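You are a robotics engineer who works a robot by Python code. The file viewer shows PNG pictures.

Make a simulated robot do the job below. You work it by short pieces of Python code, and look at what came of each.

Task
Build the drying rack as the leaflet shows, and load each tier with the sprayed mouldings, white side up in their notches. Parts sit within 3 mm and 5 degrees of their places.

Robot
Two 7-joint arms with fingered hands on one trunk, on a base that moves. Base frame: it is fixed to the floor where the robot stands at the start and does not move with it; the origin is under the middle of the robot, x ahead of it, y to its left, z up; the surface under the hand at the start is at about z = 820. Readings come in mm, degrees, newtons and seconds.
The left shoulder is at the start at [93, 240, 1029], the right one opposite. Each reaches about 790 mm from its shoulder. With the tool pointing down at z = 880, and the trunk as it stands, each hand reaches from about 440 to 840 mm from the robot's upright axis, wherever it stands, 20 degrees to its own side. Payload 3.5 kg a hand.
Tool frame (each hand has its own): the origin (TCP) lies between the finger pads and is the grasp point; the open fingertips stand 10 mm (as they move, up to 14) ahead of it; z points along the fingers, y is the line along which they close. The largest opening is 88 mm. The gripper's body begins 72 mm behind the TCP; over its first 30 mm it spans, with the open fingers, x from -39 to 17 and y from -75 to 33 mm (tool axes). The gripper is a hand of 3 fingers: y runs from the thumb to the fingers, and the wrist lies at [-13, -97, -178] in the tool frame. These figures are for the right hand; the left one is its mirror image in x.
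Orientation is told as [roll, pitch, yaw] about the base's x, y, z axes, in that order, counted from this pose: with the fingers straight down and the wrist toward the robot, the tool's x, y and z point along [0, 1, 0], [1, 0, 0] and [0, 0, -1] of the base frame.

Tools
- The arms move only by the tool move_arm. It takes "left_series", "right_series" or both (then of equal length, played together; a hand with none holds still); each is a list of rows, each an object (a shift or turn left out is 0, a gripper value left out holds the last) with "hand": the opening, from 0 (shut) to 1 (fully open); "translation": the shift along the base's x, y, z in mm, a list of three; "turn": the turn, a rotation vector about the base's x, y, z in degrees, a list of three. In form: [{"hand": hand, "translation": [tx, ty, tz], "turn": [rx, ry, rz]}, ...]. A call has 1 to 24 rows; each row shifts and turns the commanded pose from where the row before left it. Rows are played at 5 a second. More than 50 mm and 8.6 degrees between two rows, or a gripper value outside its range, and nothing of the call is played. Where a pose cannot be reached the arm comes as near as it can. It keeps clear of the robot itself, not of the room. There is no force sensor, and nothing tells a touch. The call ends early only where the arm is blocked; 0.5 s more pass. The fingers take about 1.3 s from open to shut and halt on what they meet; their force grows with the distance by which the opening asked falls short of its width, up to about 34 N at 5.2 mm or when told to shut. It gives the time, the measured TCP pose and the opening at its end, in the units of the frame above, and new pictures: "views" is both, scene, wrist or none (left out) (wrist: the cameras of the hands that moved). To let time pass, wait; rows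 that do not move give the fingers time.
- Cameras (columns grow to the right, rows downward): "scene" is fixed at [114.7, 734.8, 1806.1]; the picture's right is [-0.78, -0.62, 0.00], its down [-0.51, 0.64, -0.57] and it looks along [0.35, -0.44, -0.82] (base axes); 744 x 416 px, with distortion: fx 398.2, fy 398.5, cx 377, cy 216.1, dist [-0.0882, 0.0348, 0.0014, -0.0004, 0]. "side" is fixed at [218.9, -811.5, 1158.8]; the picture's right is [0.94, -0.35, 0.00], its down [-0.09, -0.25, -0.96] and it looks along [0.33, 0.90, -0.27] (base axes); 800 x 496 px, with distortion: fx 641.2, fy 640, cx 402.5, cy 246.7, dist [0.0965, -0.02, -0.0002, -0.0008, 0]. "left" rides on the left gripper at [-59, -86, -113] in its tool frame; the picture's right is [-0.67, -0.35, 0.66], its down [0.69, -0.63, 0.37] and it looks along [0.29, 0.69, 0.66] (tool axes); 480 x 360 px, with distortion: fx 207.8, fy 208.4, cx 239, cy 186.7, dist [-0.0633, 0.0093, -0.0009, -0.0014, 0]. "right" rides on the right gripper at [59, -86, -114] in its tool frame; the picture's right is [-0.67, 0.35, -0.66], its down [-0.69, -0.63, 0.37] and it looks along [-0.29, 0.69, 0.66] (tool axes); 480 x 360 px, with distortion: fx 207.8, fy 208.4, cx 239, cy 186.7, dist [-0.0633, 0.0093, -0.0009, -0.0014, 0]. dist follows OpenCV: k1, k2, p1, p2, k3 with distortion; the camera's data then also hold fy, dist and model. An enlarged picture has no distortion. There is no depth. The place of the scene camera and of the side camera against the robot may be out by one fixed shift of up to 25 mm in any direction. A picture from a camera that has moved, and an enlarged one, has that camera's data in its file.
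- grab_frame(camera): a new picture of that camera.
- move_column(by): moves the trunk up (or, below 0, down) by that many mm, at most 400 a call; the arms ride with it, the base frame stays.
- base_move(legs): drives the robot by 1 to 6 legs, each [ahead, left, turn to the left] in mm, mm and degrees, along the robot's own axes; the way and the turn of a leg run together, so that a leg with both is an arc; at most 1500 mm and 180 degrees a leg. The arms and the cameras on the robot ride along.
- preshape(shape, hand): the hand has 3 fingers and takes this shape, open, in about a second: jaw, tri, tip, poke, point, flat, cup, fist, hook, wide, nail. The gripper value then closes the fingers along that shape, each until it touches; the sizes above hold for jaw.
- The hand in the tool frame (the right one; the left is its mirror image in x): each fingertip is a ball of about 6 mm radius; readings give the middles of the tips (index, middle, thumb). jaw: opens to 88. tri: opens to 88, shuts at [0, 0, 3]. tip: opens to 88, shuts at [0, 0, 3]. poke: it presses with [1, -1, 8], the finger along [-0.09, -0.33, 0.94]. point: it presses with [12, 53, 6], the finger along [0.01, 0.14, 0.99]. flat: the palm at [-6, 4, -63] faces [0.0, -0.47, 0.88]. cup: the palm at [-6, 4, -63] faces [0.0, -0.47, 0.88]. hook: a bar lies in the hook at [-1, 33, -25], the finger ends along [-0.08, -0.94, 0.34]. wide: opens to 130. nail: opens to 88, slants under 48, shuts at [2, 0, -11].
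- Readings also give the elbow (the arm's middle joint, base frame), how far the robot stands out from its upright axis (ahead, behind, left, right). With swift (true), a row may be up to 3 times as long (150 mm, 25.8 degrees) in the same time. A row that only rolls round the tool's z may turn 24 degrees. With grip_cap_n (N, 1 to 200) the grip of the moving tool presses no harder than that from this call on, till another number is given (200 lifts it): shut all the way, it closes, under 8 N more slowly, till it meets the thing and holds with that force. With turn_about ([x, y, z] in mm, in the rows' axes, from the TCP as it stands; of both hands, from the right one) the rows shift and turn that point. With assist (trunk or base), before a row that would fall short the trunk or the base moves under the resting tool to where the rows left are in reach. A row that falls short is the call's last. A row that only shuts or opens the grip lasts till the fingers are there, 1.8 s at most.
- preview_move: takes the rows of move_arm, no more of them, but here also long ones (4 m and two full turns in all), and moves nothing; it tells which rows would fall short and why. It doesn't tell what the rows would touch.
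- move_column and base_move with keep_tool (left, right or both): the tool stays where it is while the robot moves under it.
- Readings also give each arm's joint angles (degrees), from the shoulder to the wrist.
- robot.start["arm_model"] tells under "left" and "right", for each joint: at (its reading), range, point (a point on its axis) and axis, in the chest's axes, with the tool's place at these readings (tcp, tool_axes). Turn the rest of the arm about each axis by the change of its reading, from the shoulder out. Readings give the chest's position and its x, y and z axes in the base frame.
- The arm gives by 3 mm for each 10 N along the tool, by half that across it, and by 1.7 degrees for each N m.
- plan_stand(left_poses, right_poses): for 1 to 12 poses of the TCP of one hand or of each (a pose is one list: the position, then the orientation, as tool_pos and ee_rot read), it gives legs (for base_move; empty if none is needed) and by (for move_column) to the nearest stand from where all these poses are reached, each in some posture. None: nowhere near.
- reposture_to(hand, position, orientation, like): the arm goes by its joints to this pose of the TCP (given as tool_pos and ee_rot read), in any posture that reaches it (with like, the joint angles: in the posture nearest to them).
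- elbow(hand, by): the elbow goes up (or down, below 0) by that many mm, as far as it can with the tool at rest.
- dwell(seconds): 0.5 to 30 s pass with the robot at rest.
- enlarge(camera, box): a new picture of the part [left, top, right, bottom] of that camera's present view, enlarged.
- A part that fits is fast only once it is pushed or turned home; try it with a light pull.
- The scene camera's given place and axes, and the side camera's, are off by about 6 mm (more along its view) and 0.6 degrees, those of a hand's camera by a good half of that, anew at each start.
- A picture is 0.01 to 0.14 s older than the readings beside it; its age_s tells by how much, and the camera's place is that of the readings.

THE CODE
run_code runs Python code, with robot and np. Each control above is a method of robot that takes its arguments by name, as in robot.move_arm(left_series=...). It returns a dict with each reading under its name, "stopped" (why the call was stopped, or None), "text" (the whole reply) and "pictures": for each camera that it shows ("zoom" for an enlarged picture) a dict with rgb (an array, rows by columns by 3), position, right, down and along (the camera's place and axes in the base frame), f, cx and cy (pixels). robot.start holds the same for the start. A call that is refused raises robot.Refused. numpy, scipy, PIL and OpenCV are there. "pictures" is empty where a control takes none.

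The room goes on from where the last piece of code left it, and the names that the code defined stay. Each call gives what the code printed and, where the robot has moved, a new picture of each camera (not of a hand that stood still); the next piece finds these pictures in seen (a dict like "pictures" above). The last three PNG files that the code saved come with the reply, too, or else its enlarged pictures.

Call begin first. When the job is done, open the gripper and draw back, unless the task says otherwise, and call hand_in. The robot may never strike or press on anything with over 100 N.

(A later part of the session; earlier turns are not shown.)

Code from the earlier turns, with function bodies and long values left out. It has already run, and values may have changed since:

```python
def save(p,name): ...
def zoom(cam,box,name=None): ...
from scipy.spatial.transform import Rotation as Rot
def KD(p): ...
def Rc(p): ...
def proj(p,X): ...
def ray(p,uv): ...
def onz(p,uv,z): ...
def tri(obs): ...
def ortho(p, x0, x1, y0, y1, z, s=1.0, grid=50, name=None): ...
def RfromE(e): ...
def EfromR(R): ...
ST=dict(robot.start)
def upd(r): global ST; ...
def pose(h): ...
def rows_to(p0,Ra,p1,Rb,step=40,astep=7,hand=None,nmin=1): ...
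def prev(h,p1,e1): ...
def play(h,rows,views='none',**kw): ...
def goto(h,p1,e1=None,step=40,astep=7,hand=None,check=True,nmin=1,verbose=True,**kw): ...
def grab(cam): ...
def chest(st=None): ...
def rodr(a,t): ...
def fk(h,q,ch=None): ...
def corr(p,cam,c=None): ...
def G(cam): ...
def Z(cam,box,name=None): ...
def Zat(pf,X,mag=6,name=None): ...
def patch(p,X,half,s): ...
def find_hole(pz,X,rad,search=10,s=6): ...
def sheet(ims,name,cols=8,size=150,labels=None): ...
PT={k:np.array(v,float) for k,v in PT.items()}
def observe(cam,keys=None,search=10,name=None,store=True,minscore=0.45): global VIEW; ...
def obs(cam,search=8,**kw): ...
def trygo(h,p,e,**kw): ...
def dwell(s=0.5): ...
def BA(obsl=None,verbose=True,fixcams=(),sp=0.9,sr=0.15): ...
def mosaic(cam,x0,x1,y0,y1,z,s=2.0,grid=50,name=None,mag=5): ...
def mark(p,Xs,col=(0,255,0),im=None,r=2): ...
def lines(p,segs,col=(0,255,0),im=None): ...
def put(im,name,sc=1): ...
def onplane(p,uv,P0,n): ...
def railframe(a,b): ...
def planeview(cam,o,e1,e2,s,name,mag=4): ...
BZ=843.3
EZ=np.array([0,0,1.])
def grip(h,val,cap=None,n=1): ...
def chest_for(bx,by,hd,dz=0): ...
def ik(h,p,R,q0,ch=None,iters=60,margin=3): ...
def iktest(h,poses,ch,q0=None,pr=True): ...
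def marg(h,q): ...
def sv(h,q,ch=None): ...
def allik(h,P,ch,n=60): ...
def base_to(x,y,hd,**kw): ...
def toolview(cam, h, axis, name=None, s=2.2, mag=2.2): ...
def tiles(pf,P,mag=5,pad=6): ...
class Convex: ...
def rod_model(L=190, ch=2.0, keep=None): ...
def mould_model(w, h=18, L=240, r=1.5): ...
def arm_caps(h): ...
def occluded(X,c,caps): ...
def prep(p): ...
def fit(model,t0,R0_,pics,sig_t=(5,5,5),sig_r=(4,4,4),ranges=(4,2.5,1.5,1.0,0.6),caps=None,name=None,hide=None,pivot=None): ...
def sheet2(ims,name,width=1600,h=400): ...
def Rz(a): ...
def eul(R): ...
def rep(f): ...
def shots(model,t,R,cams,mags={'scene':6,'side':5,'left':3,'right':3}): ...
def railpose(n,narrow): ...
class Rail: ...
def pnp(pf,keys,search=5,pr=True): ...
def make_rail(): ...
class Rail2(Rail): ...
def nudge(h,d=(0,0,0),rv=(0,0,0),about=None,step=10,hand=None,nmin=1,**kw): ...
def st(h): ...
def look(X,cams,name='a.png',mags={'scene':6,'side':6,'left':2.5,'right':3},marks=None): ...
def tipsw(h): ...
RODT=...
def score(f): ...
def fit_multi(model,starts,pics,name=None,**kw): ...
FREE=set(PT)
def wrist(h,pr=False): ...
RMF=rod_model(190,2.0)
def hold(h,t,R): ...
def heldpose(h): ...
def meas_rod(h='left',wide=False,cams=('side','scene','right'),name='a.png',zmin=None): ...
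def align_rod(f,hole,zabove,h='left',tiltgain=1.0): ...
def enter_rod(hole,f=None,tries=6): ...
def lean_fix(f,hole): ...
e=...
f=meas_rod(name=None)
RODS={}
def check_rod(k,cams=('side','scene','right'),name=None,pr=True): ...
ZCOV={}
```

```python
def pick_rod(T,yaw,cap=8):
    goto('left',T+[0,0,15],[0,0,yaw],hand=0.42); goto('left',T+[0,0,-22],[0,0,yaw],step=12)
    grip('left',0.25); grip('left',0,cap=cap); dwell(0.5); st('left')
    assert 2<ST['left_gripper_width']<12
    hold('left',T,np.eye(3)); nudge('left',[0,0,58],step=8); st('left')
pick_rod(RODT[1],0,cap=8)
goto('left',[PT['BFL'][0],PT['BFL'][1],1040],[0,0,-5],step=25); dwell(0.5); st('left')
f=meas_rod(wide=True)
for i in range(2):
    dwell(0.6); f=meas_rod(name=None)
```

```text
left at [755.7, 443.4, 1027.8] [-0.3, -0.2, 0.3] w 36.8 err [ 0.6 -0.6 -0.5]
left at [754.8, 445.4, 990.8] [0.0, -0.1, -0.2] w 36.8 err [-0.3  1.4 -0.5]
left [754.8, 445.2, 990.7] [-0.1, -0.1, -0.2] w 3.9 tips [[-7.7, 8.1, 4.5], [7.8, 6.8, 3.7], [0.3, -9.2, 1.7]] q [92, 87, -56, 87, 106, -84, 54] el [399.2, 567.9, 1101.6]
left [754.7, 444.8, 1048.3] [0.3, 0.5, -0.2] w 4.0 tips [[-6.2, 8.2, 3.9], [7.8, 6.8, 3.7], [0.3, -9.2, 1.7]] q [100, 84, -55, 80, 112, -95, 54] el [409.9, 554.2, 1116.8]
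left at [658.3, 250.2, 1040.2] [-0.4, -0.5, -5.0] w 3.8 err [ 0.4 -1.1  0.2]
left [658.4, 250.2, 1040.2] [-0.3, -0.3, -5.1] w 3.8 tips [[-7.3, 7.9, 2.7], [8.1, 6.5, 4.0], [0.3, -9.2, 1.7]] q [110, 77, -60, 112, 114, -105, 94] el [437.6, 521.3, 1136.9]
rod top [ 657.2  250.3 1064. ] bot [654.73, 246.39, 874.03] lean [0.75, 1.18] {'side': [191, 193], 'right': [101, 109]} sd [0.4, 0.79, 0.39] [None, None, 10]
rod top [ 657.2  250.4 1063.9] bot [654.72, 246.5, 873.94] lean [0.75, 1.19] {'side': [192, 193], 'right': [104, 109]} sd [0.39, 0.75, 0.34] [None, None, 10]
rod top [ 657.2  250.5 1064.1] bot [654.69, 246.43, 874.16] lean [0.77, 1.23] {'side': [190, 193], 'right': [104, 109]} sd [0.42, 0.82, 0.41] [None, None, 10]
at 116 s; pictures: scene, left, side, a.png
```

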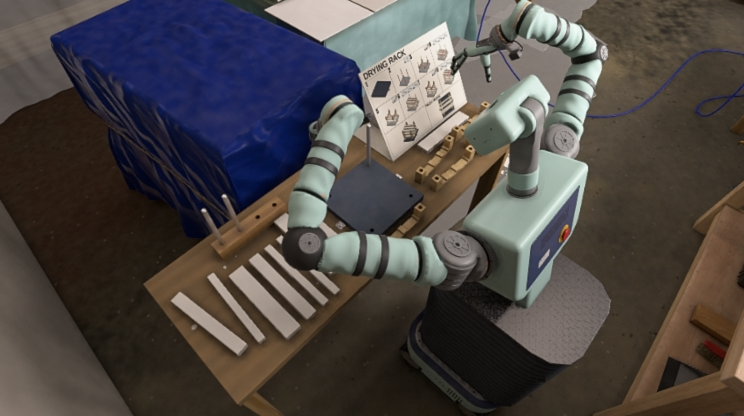

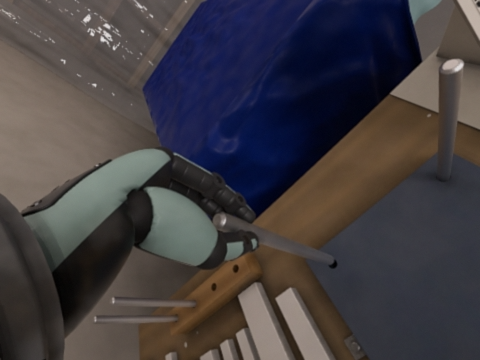

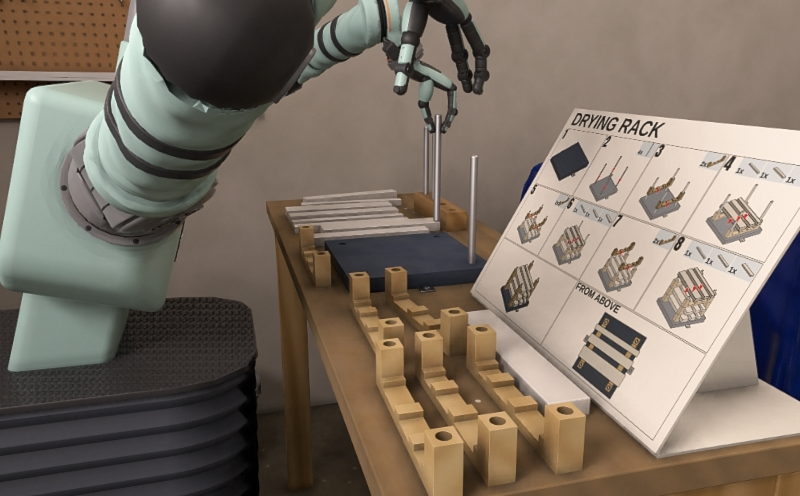

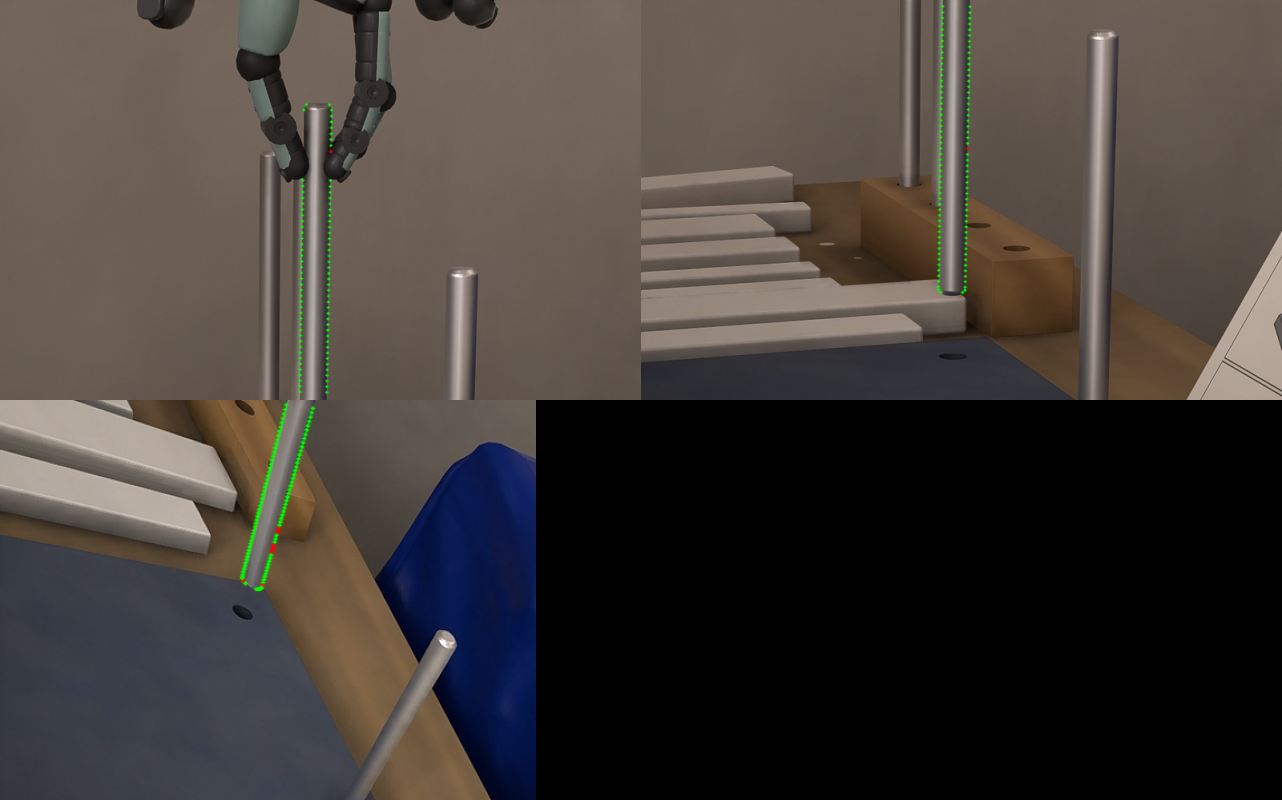

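```python
import functools
_meas_rod=meas_rod
def meas_rod(**kw):
    kw.setdefault('cams',('side','scene','right','left')); return _meas_rod(**kw)
def seat_rod(k,f):
    hole=PT[k]
    e=lean_fix(f,hole); nudge('left',[e[0],e[1],-8],step=4); f=meas_rod(name=None)
    assert f['t'][2]<1026
    e=lean_fix(f,hole)*0.7; nudge('left',[e[0],e[1],-(f['t'][2]-1014.5)],step=3); f=meas_rod(name=None)
    e=lean_fix(f,hole)*0.7; nudge('left',[e[0],e[1],-(f['t'][2]-1013.4)-3.5],step=3); f=meas_rod(name=None)
    assert f['t'][2]<1014.6
    nudge('left',[0,0,3]); grip('left',0.42); nudge('left',[0,0,55],step=15); FREE.discard(k)
f=meas_rod(name=None)
align_rod(f,PT['BFL'],7); f=meas_rod(name=None)
align_rod(f,PT['BFL'],3.5,tiltgain=0); f=meas_rod(); print(f['bot']-PT['BFL'])
```

```text
rod top [ 657.3  250.6 1064.2] bot [654.22, 245.59, 874.32] lean [0.94, 1.52] {'side': [180, 193], 'right': [100, 109], 'left': [137, 153]} sd [0.16, 0.2, 0.35] [None, None, 10, 1]
rod top [ 657.8  250.6 1040.9] bot [657.17, 250.19, 850.86] lean [0.2, 0.13] {'side': [183, 197], 'right': [65, 127], 'left': [111, 153]} sd [0.19, 0.25, 0.37] [None, None, 10, 1]
rod top [ 658.7  251.3 1037.1] bot [658.79, 251.63, 847.08] lean [-0.03, -0.11] {'side': [189, 198], 'right': [103, 131], 'left': [130, 154]} sd [0.15, 0.21, 0.27] [None, None, 10, 1]
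[0.9 0.4 3.7]
at 117 s; pictures: scene, left, side, a.png
```

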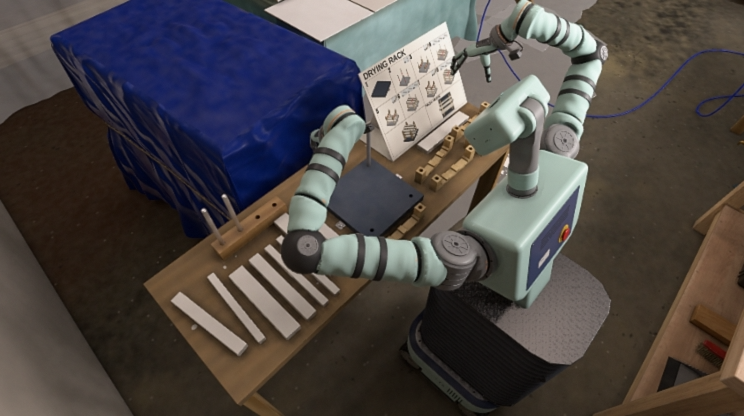

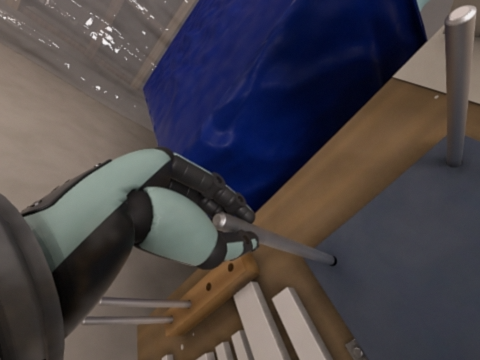

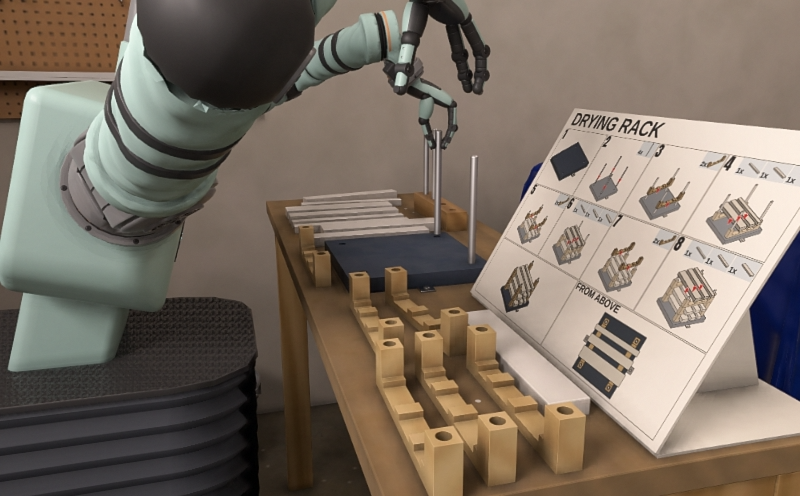

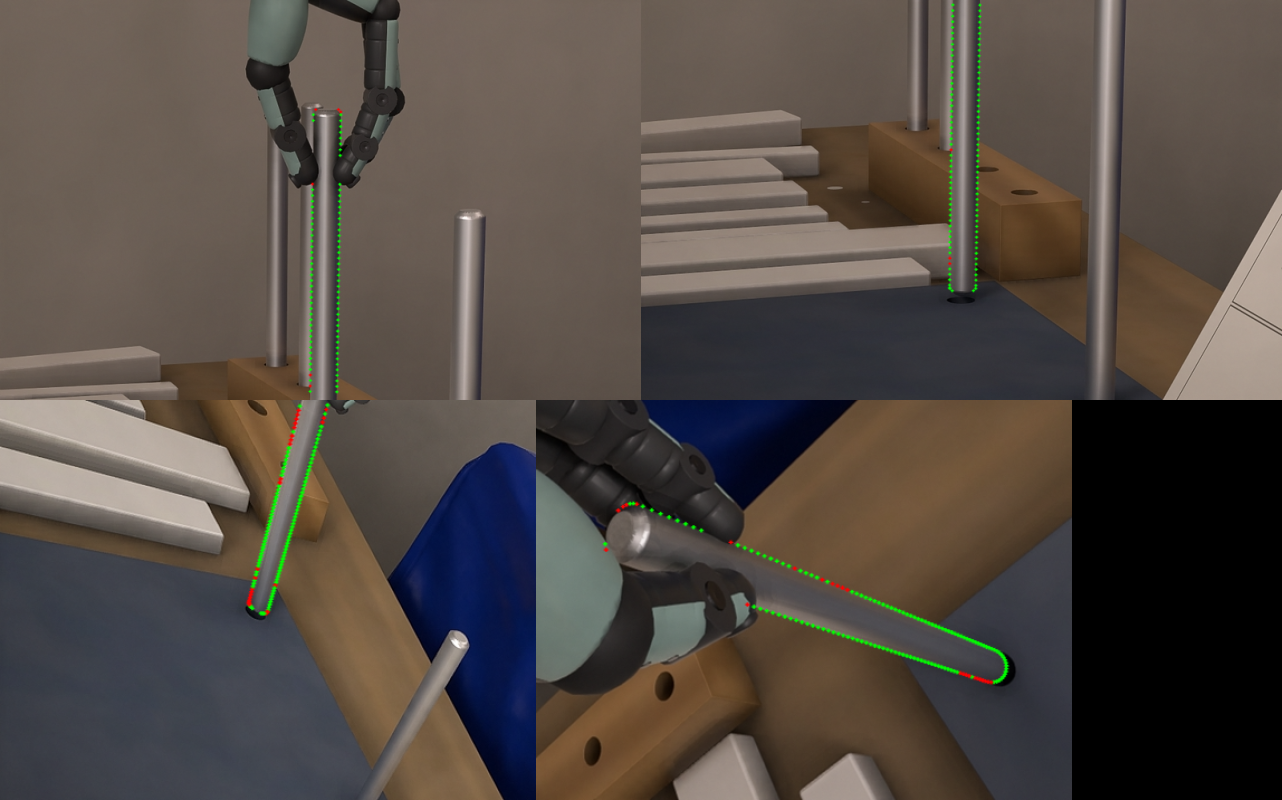

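```python
f=enter_rod(PT['BFL'],f); assert f is not None
seat_rod('BFL',f)
goto('left',RODT[2]+[0,0,55],[0,0,5]); st('left')
check_rod('BFL',name='a.png');
print(prev('left',RODT[3]+[0,0,40],[0,0,15])['text'][:200])
for b in((90,100,-4.5),(30,100,-4.5),(20,50,-4.5)):
    print(b); iktest('left',[[470,96,1040,0,0,-30],[470,96,990,0,0,-30],[470,96,990,0,0,-60],[483,265,1040,0,0,-30],[483,265,990,0,0,-30],[483,265,990,0,0,-60]],chest_for(*b))
```

```text
rod top [ 657.   250.4 1027.8] bot [656.94, 250.06, 837.78] lean [0.01, 0.1] {'side': [178, 187], 'right': [30, 119], 'left': [116, 134]} sd [0.19, 0.22, 0.43] [None, None, 9, 0]
not in
rod top [ 657.6  252.4 1033.9] bot [657.74, 251.91, 843.94] lean [-0.03, 0.14] {'side': [184, 198], 'right': [65, 133], 'left': [139, 153]} sd [0.16, 0.2, 0.45] [None, None, 10, 0]
rod top [ 657.1  250.  1029.5] bot [656.74, 249.39, 839.52] lean [0.12, 0.19] {'side': [185, 193], 'right': [10, 121], 'left': [97, 140]} sd [0.18, 0.23, 0.46] [None, None, 9, 0]
not in
rod top [ 656.4  249.8 1038.9] bot [655.84, 249.64, 848.93] lean [0.17, 0.05] {'side': [176, 198], 'right': [39, 129], 'left': [93, 153]} sd [0.18, 0.22, 0.33] [None, None, 10, 0]
rod top [ 660.2  252.3 1034.1] bot [655.85, 253.22, 844.2] lean [1.31, -0.28] {'side': [170, 198], 'right': [92, 132], 'left': [141, 153]} sd [0.16, 0.19, 0.37] [None, None, 10, 0]
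rod top [ 661.3  250.3 1036.9] bot [657.14, 251.5, 846.95] lean [1.24, -0.35] {'side': [147, 197], 'right': [69, 131], 'left': [132, 155]} sd [0.19, 0.21, 0.28] [None, None, 10, 0]
rod top [ 662.5  250.3 1028.3] bot [656.92, 250.01, 838.35] lean [1.68, 0.09] {'side': [151, 192], 'right': [61, 122], 'left': [118, 136]} sd [0.19, 0.22, 0.41] [None, None, 9, 0]
not in
rod top [ 663.6  250.2 1036.5] bot [656.64, 250.2, 846.65] lean [2.1, -0.01] {'side': [158, 200], 'right': [93, 131], 'left': [132, 158]} sd [0.18, 0.2, 0.37] [None, None, 9, 0]
rod top [ 664.8  251.6 1035.6] bot [658.15, 251.55, 845.73] lean [2.02, 0.03] {'side': [182, 198], 'right': [110, 132], 'left': [134, 153]} sd [0.16, 0.2, 0.31] [None, None, 9, 1]
Traceback (most recent call last):
  File "code44", line 2, in <module>
    f=enter_rod(PT['BFL'],f); assert f is not None
                                     ^^^^^^^^^^^^^
AssertionError
at 123 s; pictures: scene, left, side, 1340_zoom.png, 1341_zoom.png, 1342_zoom.png
```

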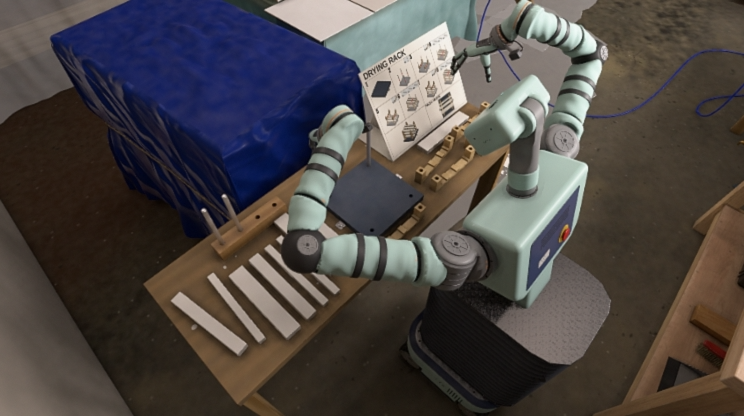

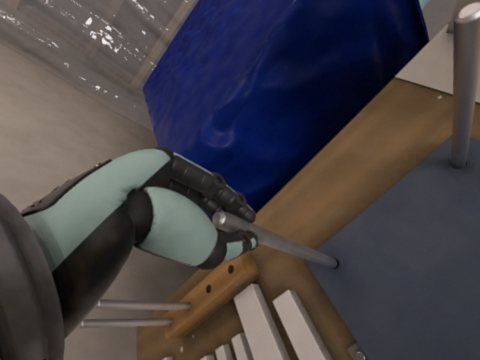

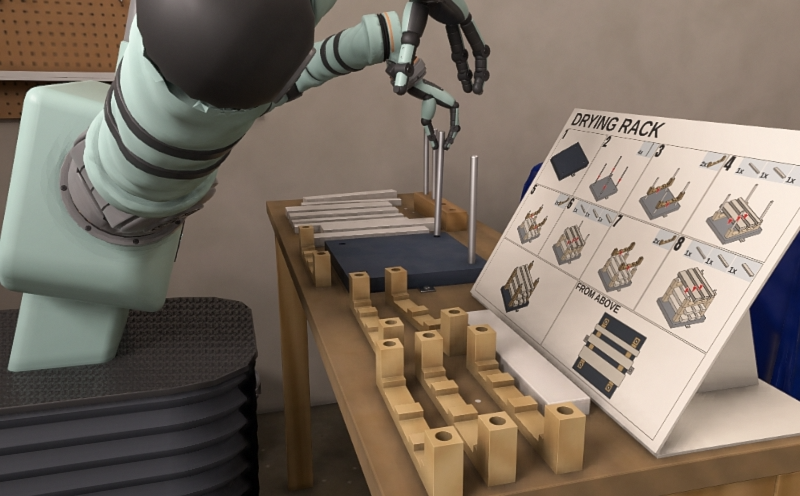

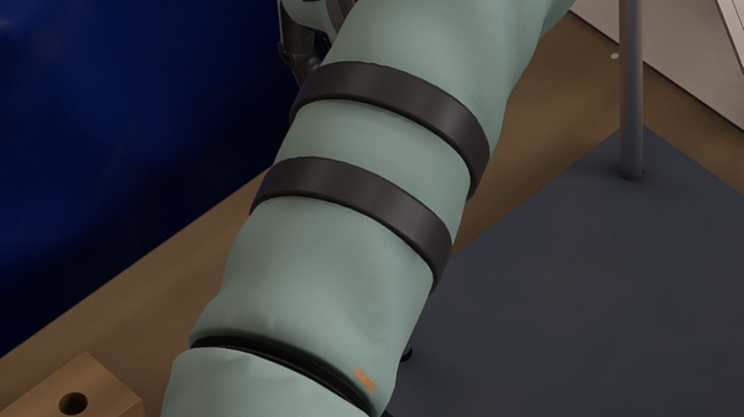

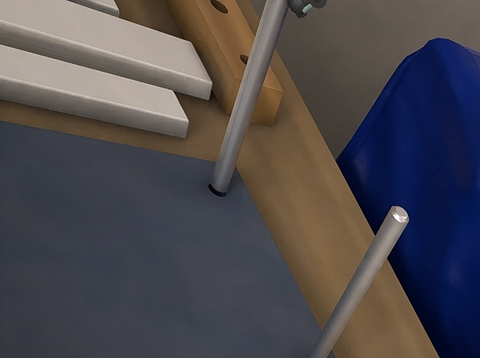

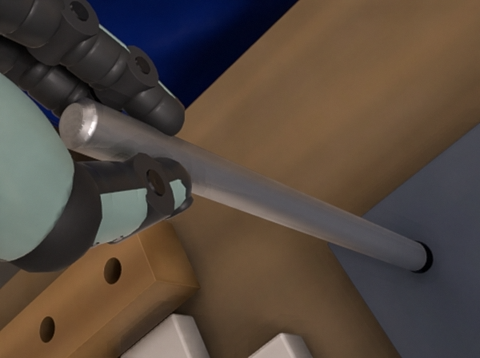

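```python
def meas_rod(h='left',wide=False,cams=('side','scene','right','left'),name=None):
    t,R=heldpose(h); cs=[wrist(c) if c in('left','right') else G(c) for c in cams]; cs=[c for c in cs if c.get('n',1)>0]
    pics=shots(RMF,t,R,cs); g=t-R[:,2]*25; starts=[(t,R)]
    if wide:
        for a in(-2.5,0,2.5):
            for b in(-2.5,0,2.5):
                Q=Rot.from_rotvec([a,b,0],degrees=True).as_matrix()@R; starts.append((g+Q[:,2]*25,Q))
    f=fit_multi(RMF,starts,pics,name=name,sig_t=(4,4,2),sig_r=(4,4,0.01),hide=lambda X,c:X[:,2]<BZ+0.5)
    f['bot']=f['t']-f['R'][:,2]*190; f['tilt']=np.degrees(f['R'][:2,2]); hold(h,f['t'],f['R'])
    print('rod top',f['t'].round(1),'bot',f['bot'].round(2).tolist(),'lean',f['tilt'].round(2).tolist(),f['st'],[c.get('n') for c in cs]); return f
def enter_rod(hole,f=None,tries=6):
    f=f or meas_rod()
    for i in range(tries):
        e=hole[:2]-f['bot'][:2]; hz=f['bot'][2]-BZ
        if np.linalg.norm(e)<1.2 and hz<5:
            nudge('left',[e[0],e[1],-(hz+4.5)],step=10); f=meas_rod()
            if f['bot'][2]<BZ-2.5 and np.linalg.norm(hole[:2]-f['bot'][:2])<3: print('entered'); return f
            print('not in'); nudge('left',[0,0,7]); f=meas_rod(wide=True)
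        else:
            nudge('left',[e[0],e[1],3.5-hz]); f=meas_rod()
    return None
f=meas_rod(); f=enter_rod(PT['BFL'],f); assert f is not None
seat_rod('BFL',f)
goto('left',RODT[2]+[0,0,55],[0,0,5]); st('left')
check_rod('BFL',name='a.png');
print(prev('left',RODT[3]+[0,0,40],[0,0,15])['text'][:200])
for b in((90,100,-4.5),(30,100,-4.5),(20,50,-4.5)):
    print(b); iktest('left',[[470,96,1040,0,0,-30],[470,96,990,0,0,-30],[470,96,990,0,0,-60],[483,265,1040,0,0,-30],[483,265,990,0,0,-30],[483,265,990,0,0,-60]],chest_for(*b))
```

```text
rod top [ 664.8  251.6 1035.6] bot [658.09, 251.51, 845.7] lean [2.03, 0.03] {'side': [186, 198], 'right': [111, 132], 'left': [135, 153]} [None, None, 9, 1]
rod top [ 664.5  251.3 1028.4] bot [658.14, 252.21, 838.53] lean [1.9, -0.27] {'side': [185, 194], 'right': [106, 121]} [None, None, 9]
entered
rod top [ 656.2  246.9 1019.2] bot [665.83, 270.9, 830.99] lean [-2.9, -7.25] {'side': [177, 190], 'right': [32, 116]} [None, None, 9]
rod top [ 654.8  243.7 1015. ] bot [668.14, 275.54, 828.14] lean [-4.04, -9.62] {'side': [182, 193], 'right': [36, 116]} [None, None, 9]
rod top [ 655.   245.1 1012.5] bot [667.43, 273.38, 824.98] lean [-3.75, -8.52] {'side': [181, 190], 'right': [39, 114]} [None, None, 9]
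left at [759.0, 505.9, 1066.5] [0.0, 0.2, 5.1] w 35.7 err [-0.7  2.1 -1.8]
left [759.0, 505.9, 1066.5] [0.0, 0.2, 5.1] w 35.7 tips [[-8.2, 24.5, 4.4], [6.6, 24.2, 3.0], [-0.2, -25.3, 3.1]] q [100, 85, -53, 71, 112, -98, 50] el [404.7, 554.2, 1118.3]
BFL top-hole [0.06, 0.33, 170.09] foot [-0.04, 0.18] {'side': [180, 193], 'scene': [125, 150], 'right': [115, 120]}
every row is in reach
left fingertips at the last pose, as now bent (base frame): [[791.0, 561.0, 1050.0], [787.0, 575.0, 1051.0], [742.0, 556.0, 1051.0]]
(90, 100, -4.5)
   [470, 96, 1040, 0, 0, -30] err 0.0 [124.0, 58.0, -58.0, 133.0, 124.0, -107.0, 115.0] elbow [476.0, 428.0, 1181.0]
   [470, 96, 990, 0, 0, -30] err 0.1 [118.0, 56.0, -61.0, 138.0, 115.0, -106.0, 119.0] elbow [490.0, 425.0, 1153.0]
   [470, 96, 990, 0, 0, -60] err 0.0 [101.0, 57.0, -46.0, 135.0, 115.0, -95.0, 77.0] elbow [496.0, 454.0, 1084.0]
   [483, 265, 1040, 0, 0, -30] err 0.1 [78.0, 84.0, -9.0, 140.0, 140.0, -116.0, 92.0] elbow [390.0, 575.0, 1078.0]
   [483, 265, 990, 0, 0, -30] err 14.8 [66.0, 66.0, -0.0, 141.0, 143.0, -138.0, 104.0] elbow [429.0, 545.0, 992.0]
   [483, 265, 990, 0, 0, -60] err 0.0 [59.0, 54.0, 11.0, 138.0, 153.0, -143.0, 78.0] elbow [435.0, 517.0, 931.0]
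(30, 100, -4.5)
   [470, 96, 1040, 0, 0, -30] err 0.2 [118.0, 58.0, -59.0, 124.0, 118.0, -105.0, 103.0] elbow [424.0, 434.0, 1157.0]
   [470, 96, 990, 0, 0, -30] err 0.1 [112.0, 57.0, -61.0, 129.0, 110.0, -102.0, 105.0] elbow [434.0, 437.0, 1129.0]
   [470, 96, 990, 0, 0, -60] err 0.0 [99.0, 58.0, -48.0, 124.0, 114.0, -92.0, 63.0] elbow [435.0, 458.0, 1075.0]
   [483, 265, 1040, 0, 0, -30] err 0.0 [96.0, 92.0, -40.0, 131.0, 127.0, -94.0, 71.0] elbow [308.0, 578.0, 1124.0]
   [483, 265, 990, 0, 0, -30] err 0.1 [87.0, 94.0, -40.0, 136.0, 116.0, -86.0, 70.0] elbow [300.0, 586.0, 1110.0]
   [483, 265, 990, 0, 0, -60] err 0.1 [78.0, 94.0, -35.0, 127.0, 132.0, -77.0, 25.0] elbow [296.0, 591.0, 1097.0]
(20, 50, -4.5)
   [470, 96, 1040, 0, 0, -30] err 0.0 [114.0, 68.0, -55.0, 127.0, 120.0, -102.0, 95.0] elbow [391.0, 434.0, 1146.0]
   [470, 96, 990, 0, 0, -30] err 0.1 [107.0, 68.0, -57.0, 132.0, 111.0, -99.0, 97.0] elbow [398.0, 439.0, 1119.0]
   [470, 96, 990, 0, 0, -60] err 0.0 [94.0, 68.0, -45.0, 126.0, 118.0, -87.0, 53.0] elbow [395.0, 456.0, 1077.0]
   [483, 265, 1040, 0, 0, -30] err 0.0 [87.0, 103.0, -37.0, 127.0, 129.0, -86.0, 55.0] elbow [247.0, 548.0, 1130.0]
   [483, 265, 990, 0, 0, -30] err 0.0 [80.0, 106.0, -39.0, 133.0, 120.0, -74.0, 53.0] elbow [234.0, 552.0, 1128.0]
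   [483, 265, 990, 0, 0, -60] err 0.1 [76.0, 104.0, -39.0, 123.0, 140.0, -72.0, 8.0] elbow [241.0, 552.0, 1121.0]
at 131 s; pictures: scene, left, side, a.png
```

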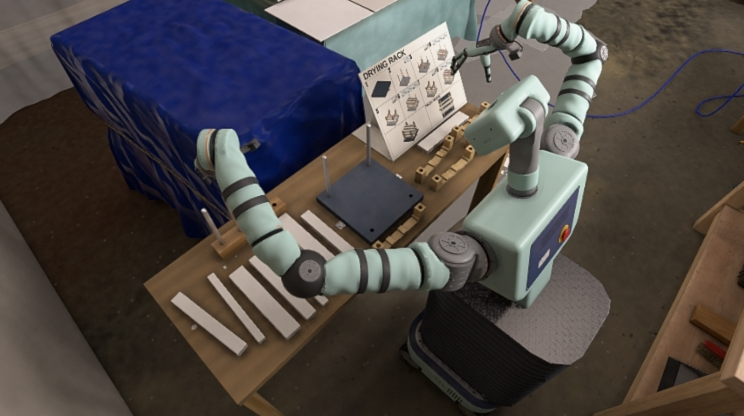

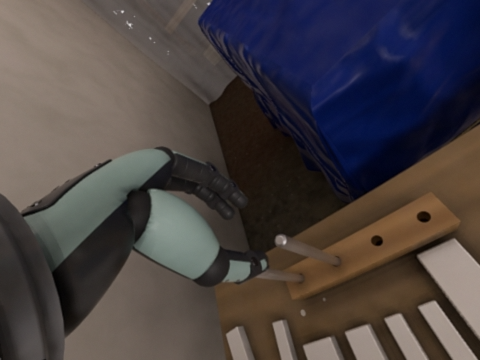

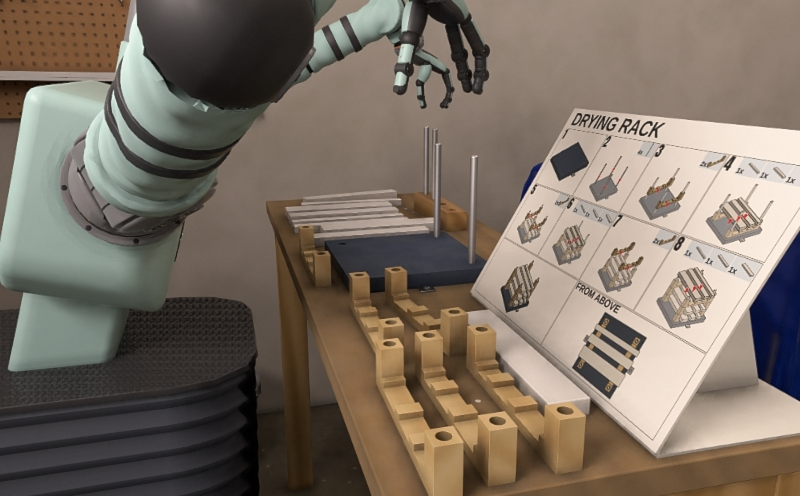

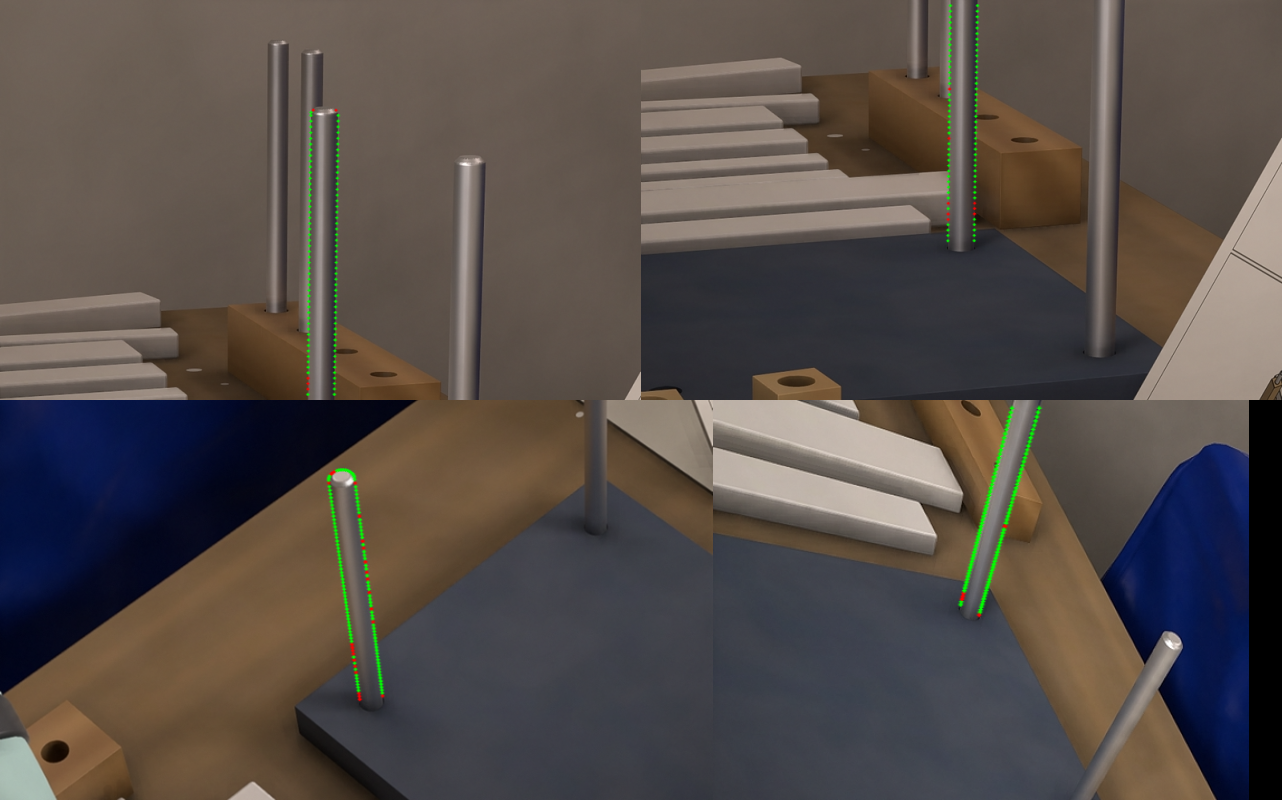

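```python
def meas_in(k):
    t,R=heldpose('left'); b=PT[k]-[0,0,3]; ax=(t-b)/np.linalg.norm(t-b); R=Rot.from_rotvec(np.cross(EZ,ax)).as_matrix(); hold('left',t,R)
    f=meas_rod(); foot=f['t']-f['R'][:,2]*(f['t'][2]-BZ)
    f['ok']=np.linalg.norm(foot[:2]-PT[k][:2])<2
    if not f['ok']: print('  doubtful fit'); hold('left',np.r_[t[:2],f['t'][2]],R); f['t']=np.r_[t[:2],f['t'][2]]; f['R']=R
    return f
def seat_rod(k,f):
    hole=PT[k]
    e=lean_fix(f,hole); nudge('left',[e[0],e[1],-8],step=4); f=meas_in(k)
    assert f['t'][2]<1026
    e=lean_fix(f,hole)*0.7; nudge('left',[e[0],e[1],-(f['t'][2]-1014.5)],step=3); f=meas_in(k)
    e=lean_fix(f,hole)*0.7; nudge('left',[e[0],e[1],-(f['t'][2]-1013.4)-3.5],step=3); f=meas_in(k)
    assert f['t'][2]<1014.6
    nudge('left',[0,0,3]); grip('left',0.42); nudge('left',[0,0,55],step=15); FREE.discard(k)
pick_rod(RODT[2],5,cap=8)
goto('left',[620,400,1055],[0,0,-15],step=25)
base_to(25,90,-4.5)
goto('left',[540,180,1052],[0,0,-25],step=25); goto('left',[PT['BNR'][0],PT['BNR'][1],1045],[0,0,-30],step=25); dwell(0.5); st('left')
f=meas_rod(wide=True,name='a.png')
```

```text
left at [760.1, 503.1, 1029.1] [-0.1, 0.1, 5.2] w 35.7 err [ 0.4 -0.7  0.8]
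left at [760.5, 504.3, 991.5] [0.3, -0.1, 5.2] w 35.7 err [0.8 0.5 0.2]
left [759.9, 503.6, 990.1] [0.3, -0.3, 5.1] w 6.6 tips [[-7.6, 6.1, 3.2], [7.8, 8.6, 3.7], [-0.5, -9.2, 1.6]] q [89, 88, -56, 80, 106, -83, 50] el [390.2, 575.4, 1099.8]
left [760.8, 504.3, 1049.0] [0.3, -0.2, 5.1] w 6.6 tips [[-7.6, 6.1, 3.2], [7.8, 8.6, 3.7], [-0.5, -9.2, 1.6]] q [97, 86, -54, 74, 110, -94, 50] el [398.8, 562.0, 1113.8]
left at [618.7, 398.1, 1053.1] [0.0, 0.0, -15.3] w 5.5 err [-1.3 -1.9 -1.9]
base [28.3, 87.5, -4.7] L [554.8, 386.6, 1054.5] R [415.2, -173.7, 1123.6]
left at [540.8, 181.5, 1052.8] [0.0, -0.4, -25.2] w 4.5 err [0.8 1.5 0.8]
left at [468.5, 94.8, 1044.5] [0.1, 0.5, -29.6] w 3.6 err [-1.1 -0.9 -0.5]
left [468.6, 94.7, 1044.6] [0.1, 0.5, -29.6] w 3.4 tips [[-7.6, 6.1, 3.2], [7.6, 7.9, 3.5], [-1.7, -9.0, 1.8]] q [120, 61, -60, 124, 120, -104, 101] el [411.2, 433.7, 1167.1]
rod top [ 469.7   93.9 1068.6] bot [462.8, 98.13, 878.78] lean [2.09, -1.27] {'side': [142, 173], 'scene': [100, 106], 'right': [286, 297], 'left': [93, 150]} [None, None, 10, 9]
at 146 s; pictures: scene, right, left, side, a.png
```

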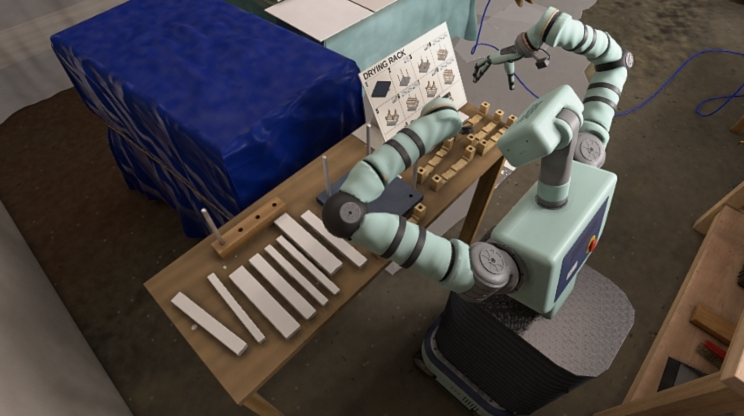

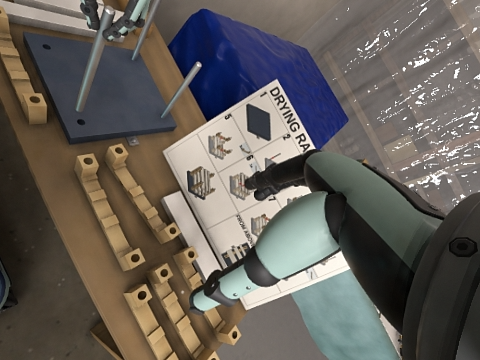

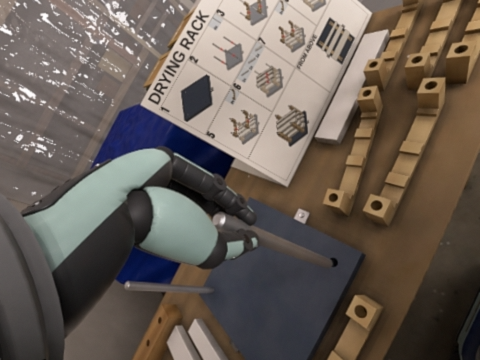

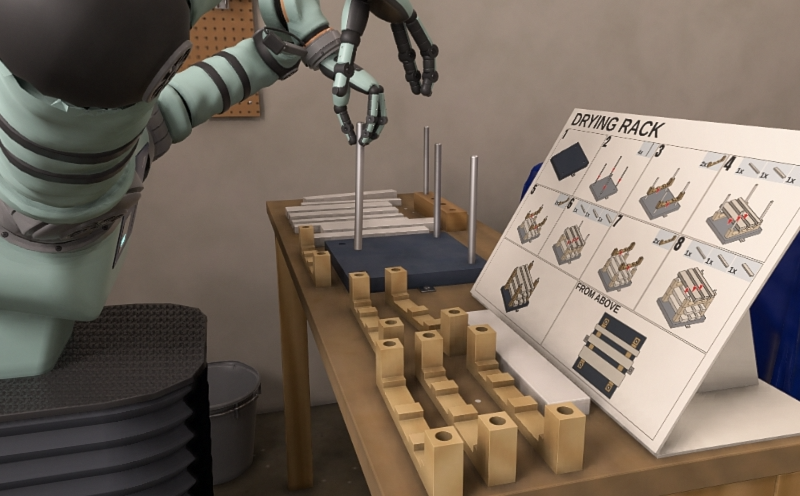

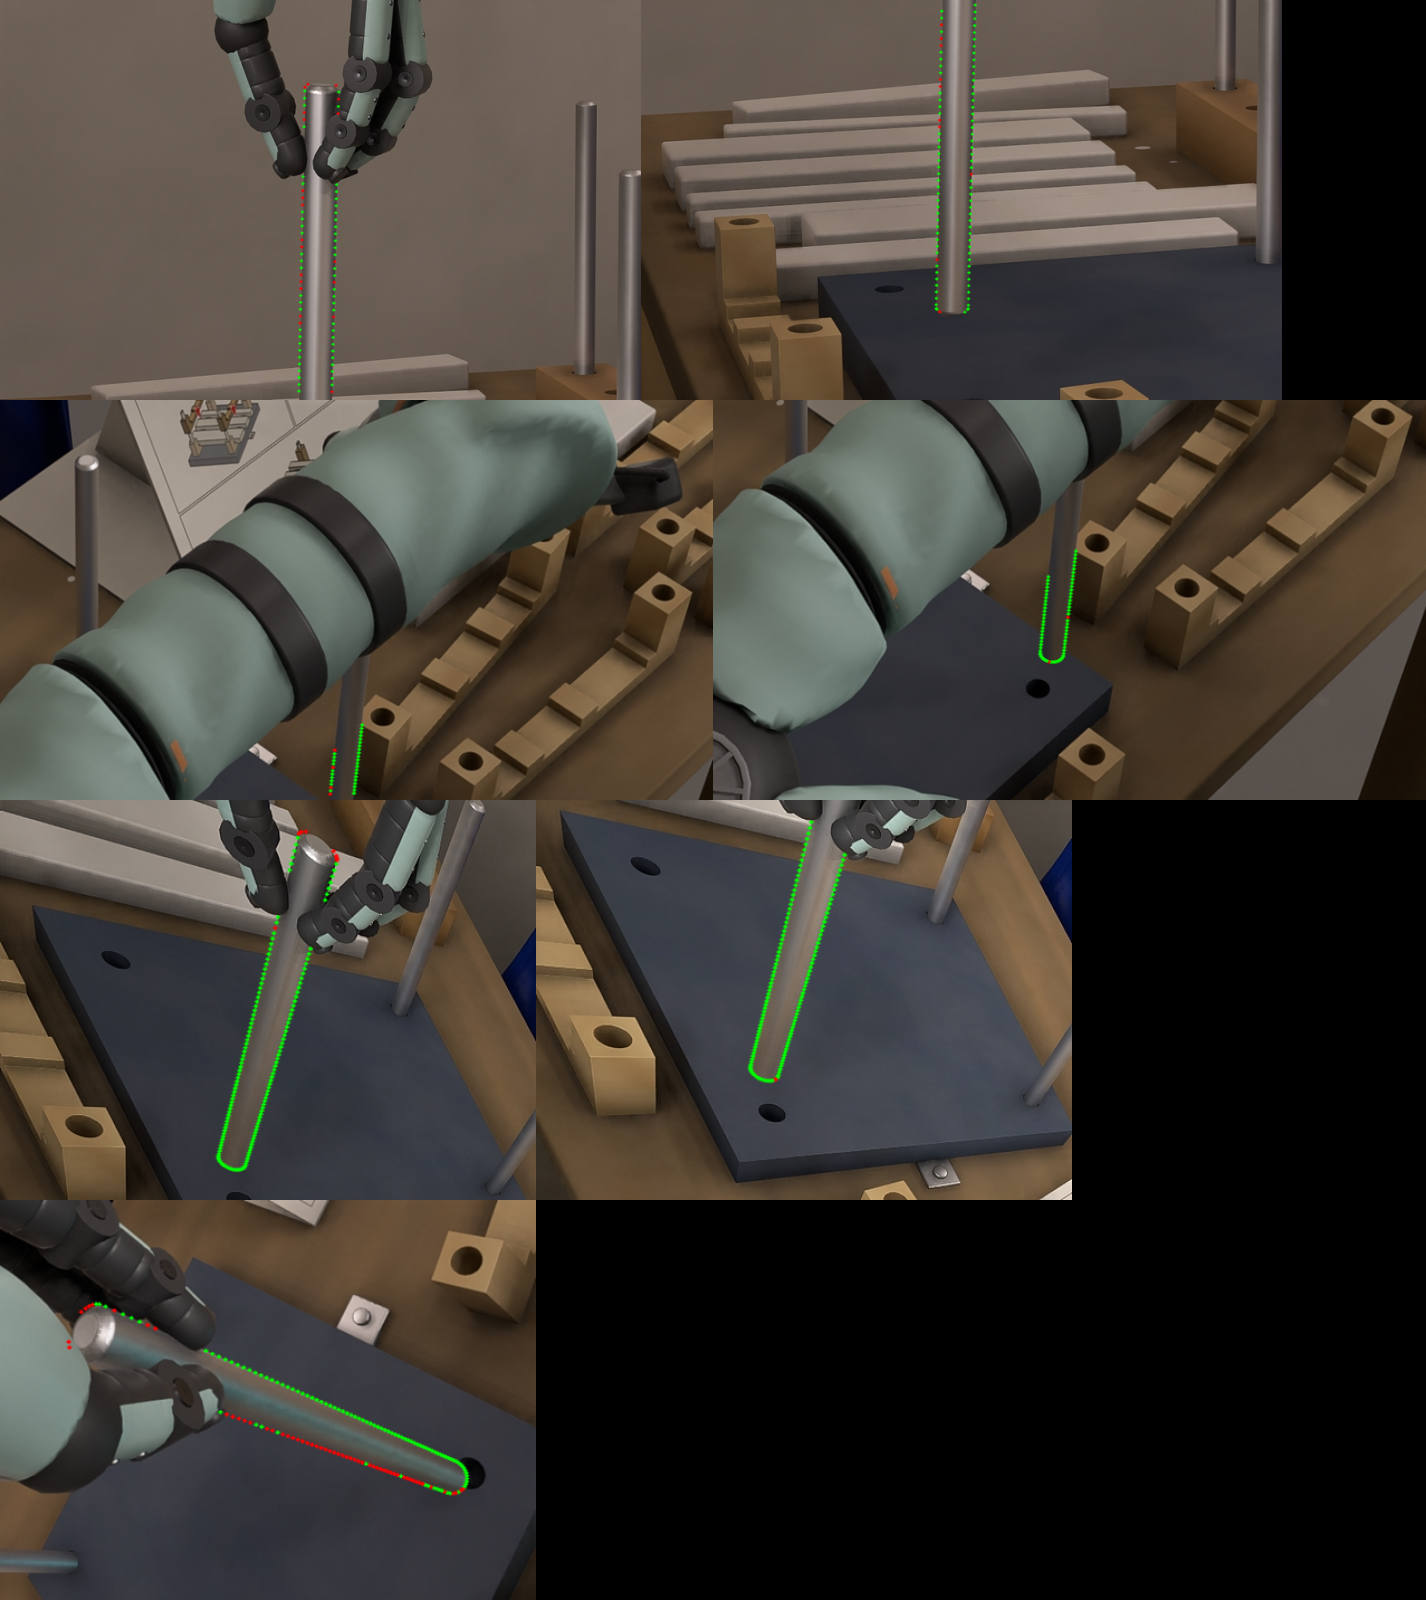

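```python
def blank(): put(np.zeros((8,8,3),np.uint8),'a.png')
align_rod(f,PT['BNR'],7); f=meas_rod(wide=True)
f=enter_rod(PT['BNR'],f); assert f is not None
seat_rod('BNR',f)
goto('left',[540,380,1075],[0,0,-5]); check_rod('BNR'); blank()
```

```text
rod top [ 469.2   96.4 1040.2] bot [469.58, 97.36, 850.17] lean [-0.12, -0.28] {'side': [8, 177], 'scene': [49, 54], 'right': [275, 291], 'left': [107, 149]} [None, None, 10, 8]
rod top [ 469.3   95.3 1035.4] bot [469.63, 95.26, 845.4] lean [-0.09, 0.0] {'side': [144, 173], 'scene': [51, 57], 'right': [249, 283], 'left': [99, 151]} [None, None, 9, 9]
rod top [ 469.9   95.7 1028.8] bot [469.76, 95.89, 838.84] lean [0.04, -0.07] {'side': [158, 169], 'scene': [23, 35], 'right': [80, 140], 'left': [102, 132]} [None, None, 9, 8]
entered
rod top [ 469.4   96.  1020.6] bot [469.55, 95.98, 830.6] lean [-0.05, 0.01] {'side': [151, 162], 'scene': [24, 29], 'right': [114, 134], 'left': [94, 125]} [None, None, 9, 8]
rod top [ 470.2   95.6 1014.1] bot [469.72, 95.88, 824.11] lean [0.14, -0.1] {'side': [143, 155], 'scene': [22, 28], 'right': [117, 127], 'left': [106, 120]} [None, None, 9, 8]
rod top [ 469.3   95.6 1013.7] bot [469.43, 95.58, 823.67] lean [-0.05, -0.0] {'side': [145, 157], 'scene': [17, 22], 'right': [118, 129], 'left': [103, 118]} [None, None, 9, 8]
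left at [539.6, 380.9, 1076.2] [-0.3, 0.1, -5.1] w 35.5 err [-0.4  0.9  1.2]
BNR top-hole [-0.17, 0.04, 170.36] foot [-0.13, -0.06] {'side': [164, 171], 'scene': [134, 150], 'right': [137, 144]}
at 158 s; pictures: scene, left, side, a.png
```

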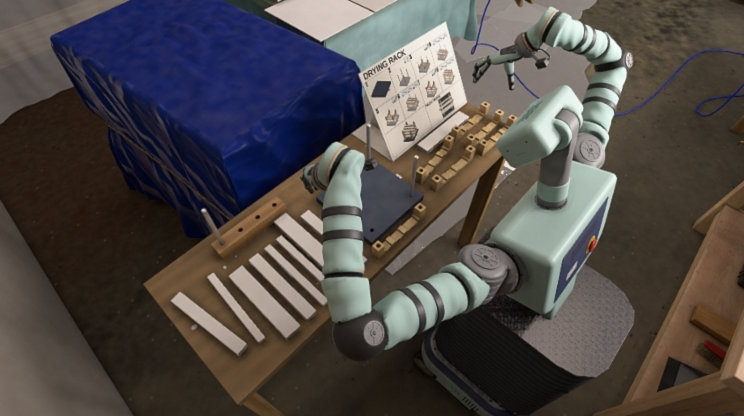

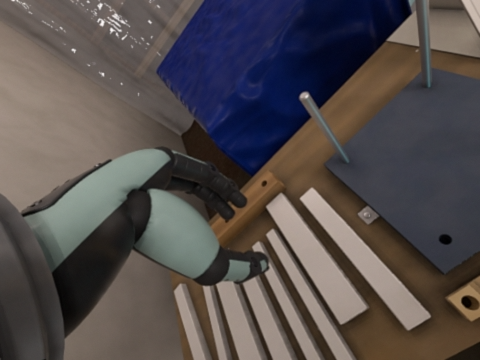

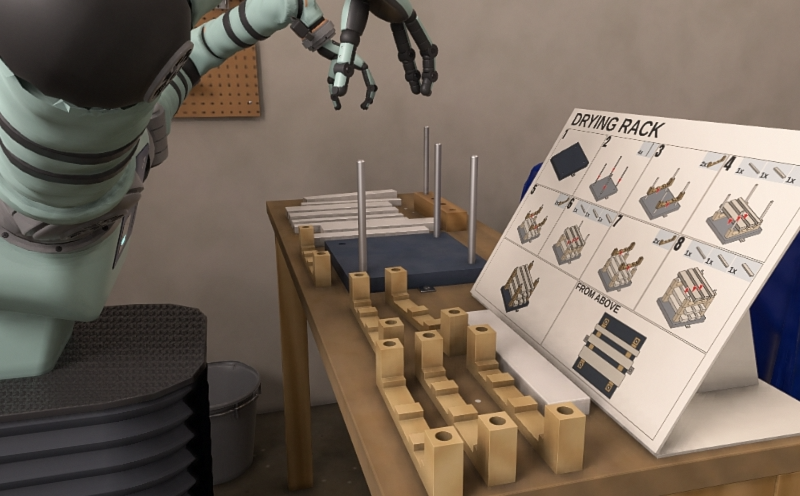

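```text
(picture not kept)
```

```python
base_to(92,105,-4.5)
goto('left',RODT[3]+[0,0,50],[0,0,12])
pick_rod(RODT[3],12,cap=8)
goto('left',[620,420,1055],[0,0,-15],step=25)
base_to(20,70,-4.5)
goto('left',[PT['BNL'][0],PT['BNL'][1],1050],[0,0,-30],step=25); dwell(0.5); st('left')
f=meas_rod(wide=True,name='a.png')
```

```text
base [89.7, 106.9, -4.3] L [604.4, 398.8, 1076.4] R [477.1, -154.8, 1124.2]
left at [766.6, 563.6, 1063.0] [0.3, 0.1, 12.0] w 35.5 err [ 2.2  0.  -0.3]
left at [763.5, 562.7, 1027.8] [-0.2, -0.1, 12.0] w 35.5 err [-0.9 -0.9 -0.5]
left at [764.2, 565.7, 990.8] [-0.2, -0.1, 12.0] w 35.5 err [-0.2  2.1 -0.5]
left [764.2, 565.8, 990.7] [-0.2, -0.1, 12.0] w 6.5 tips [[-8.2, 8.9, 3.2], [8.5, 3.6, 2.8], [-0.2, -9.8, 1.8]] q [88, 89, -55, 72, 105, -83, 47] el [385.2, 584.7, 1097.3]
left [762.9, 564.3, 1048.5] [-0.2, 0.0, 12.0] w 5.8 tips [[-6.6, 9.3, 3.8], [7.7, 4.5, 2.0], [-0.2, -9.8, 1.8]] q [97, 86, -54, 65, 108, -94, 47] el [396.6, 569.1, 1113.2]
left at [619.4, 423.0, 1055.0] [0.2, 0.2, -14.8] w 4.7 err [-0.6  3.   0. ]
base [17.8, 70.9, -4.6] L [551.8, 384.9, 1055.0] R [409.2, -191.9, 1122.3]
left at [481.3, 263.7, 1051.4] [0.1, 0.3, -29.9] w 4.1 err [-1.5 -1.2  1.4]
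left [481.6, 264.1, 1051.3] [0.0, 0.2, -29.9] w 4.1 tips [[-7.9, 9.1, 3.8], [8.4, 4.5, 2.4], [0.6, -9.3, 1.8]] q [98, 99, -45, 128, 129, -90, 62] el [267.0, 560.4, 1138.5]
rod top [ 481.3  260.9 1073.3] bot [472.48, 266.06, 883.56] lean [2.65, -1.54] {'side': [181, 196], 'right': [26, 41], 'left': [159, 163]} [None, None, 10, 5]
at 175 s; pictures: scene, right, left, side, a.png
```

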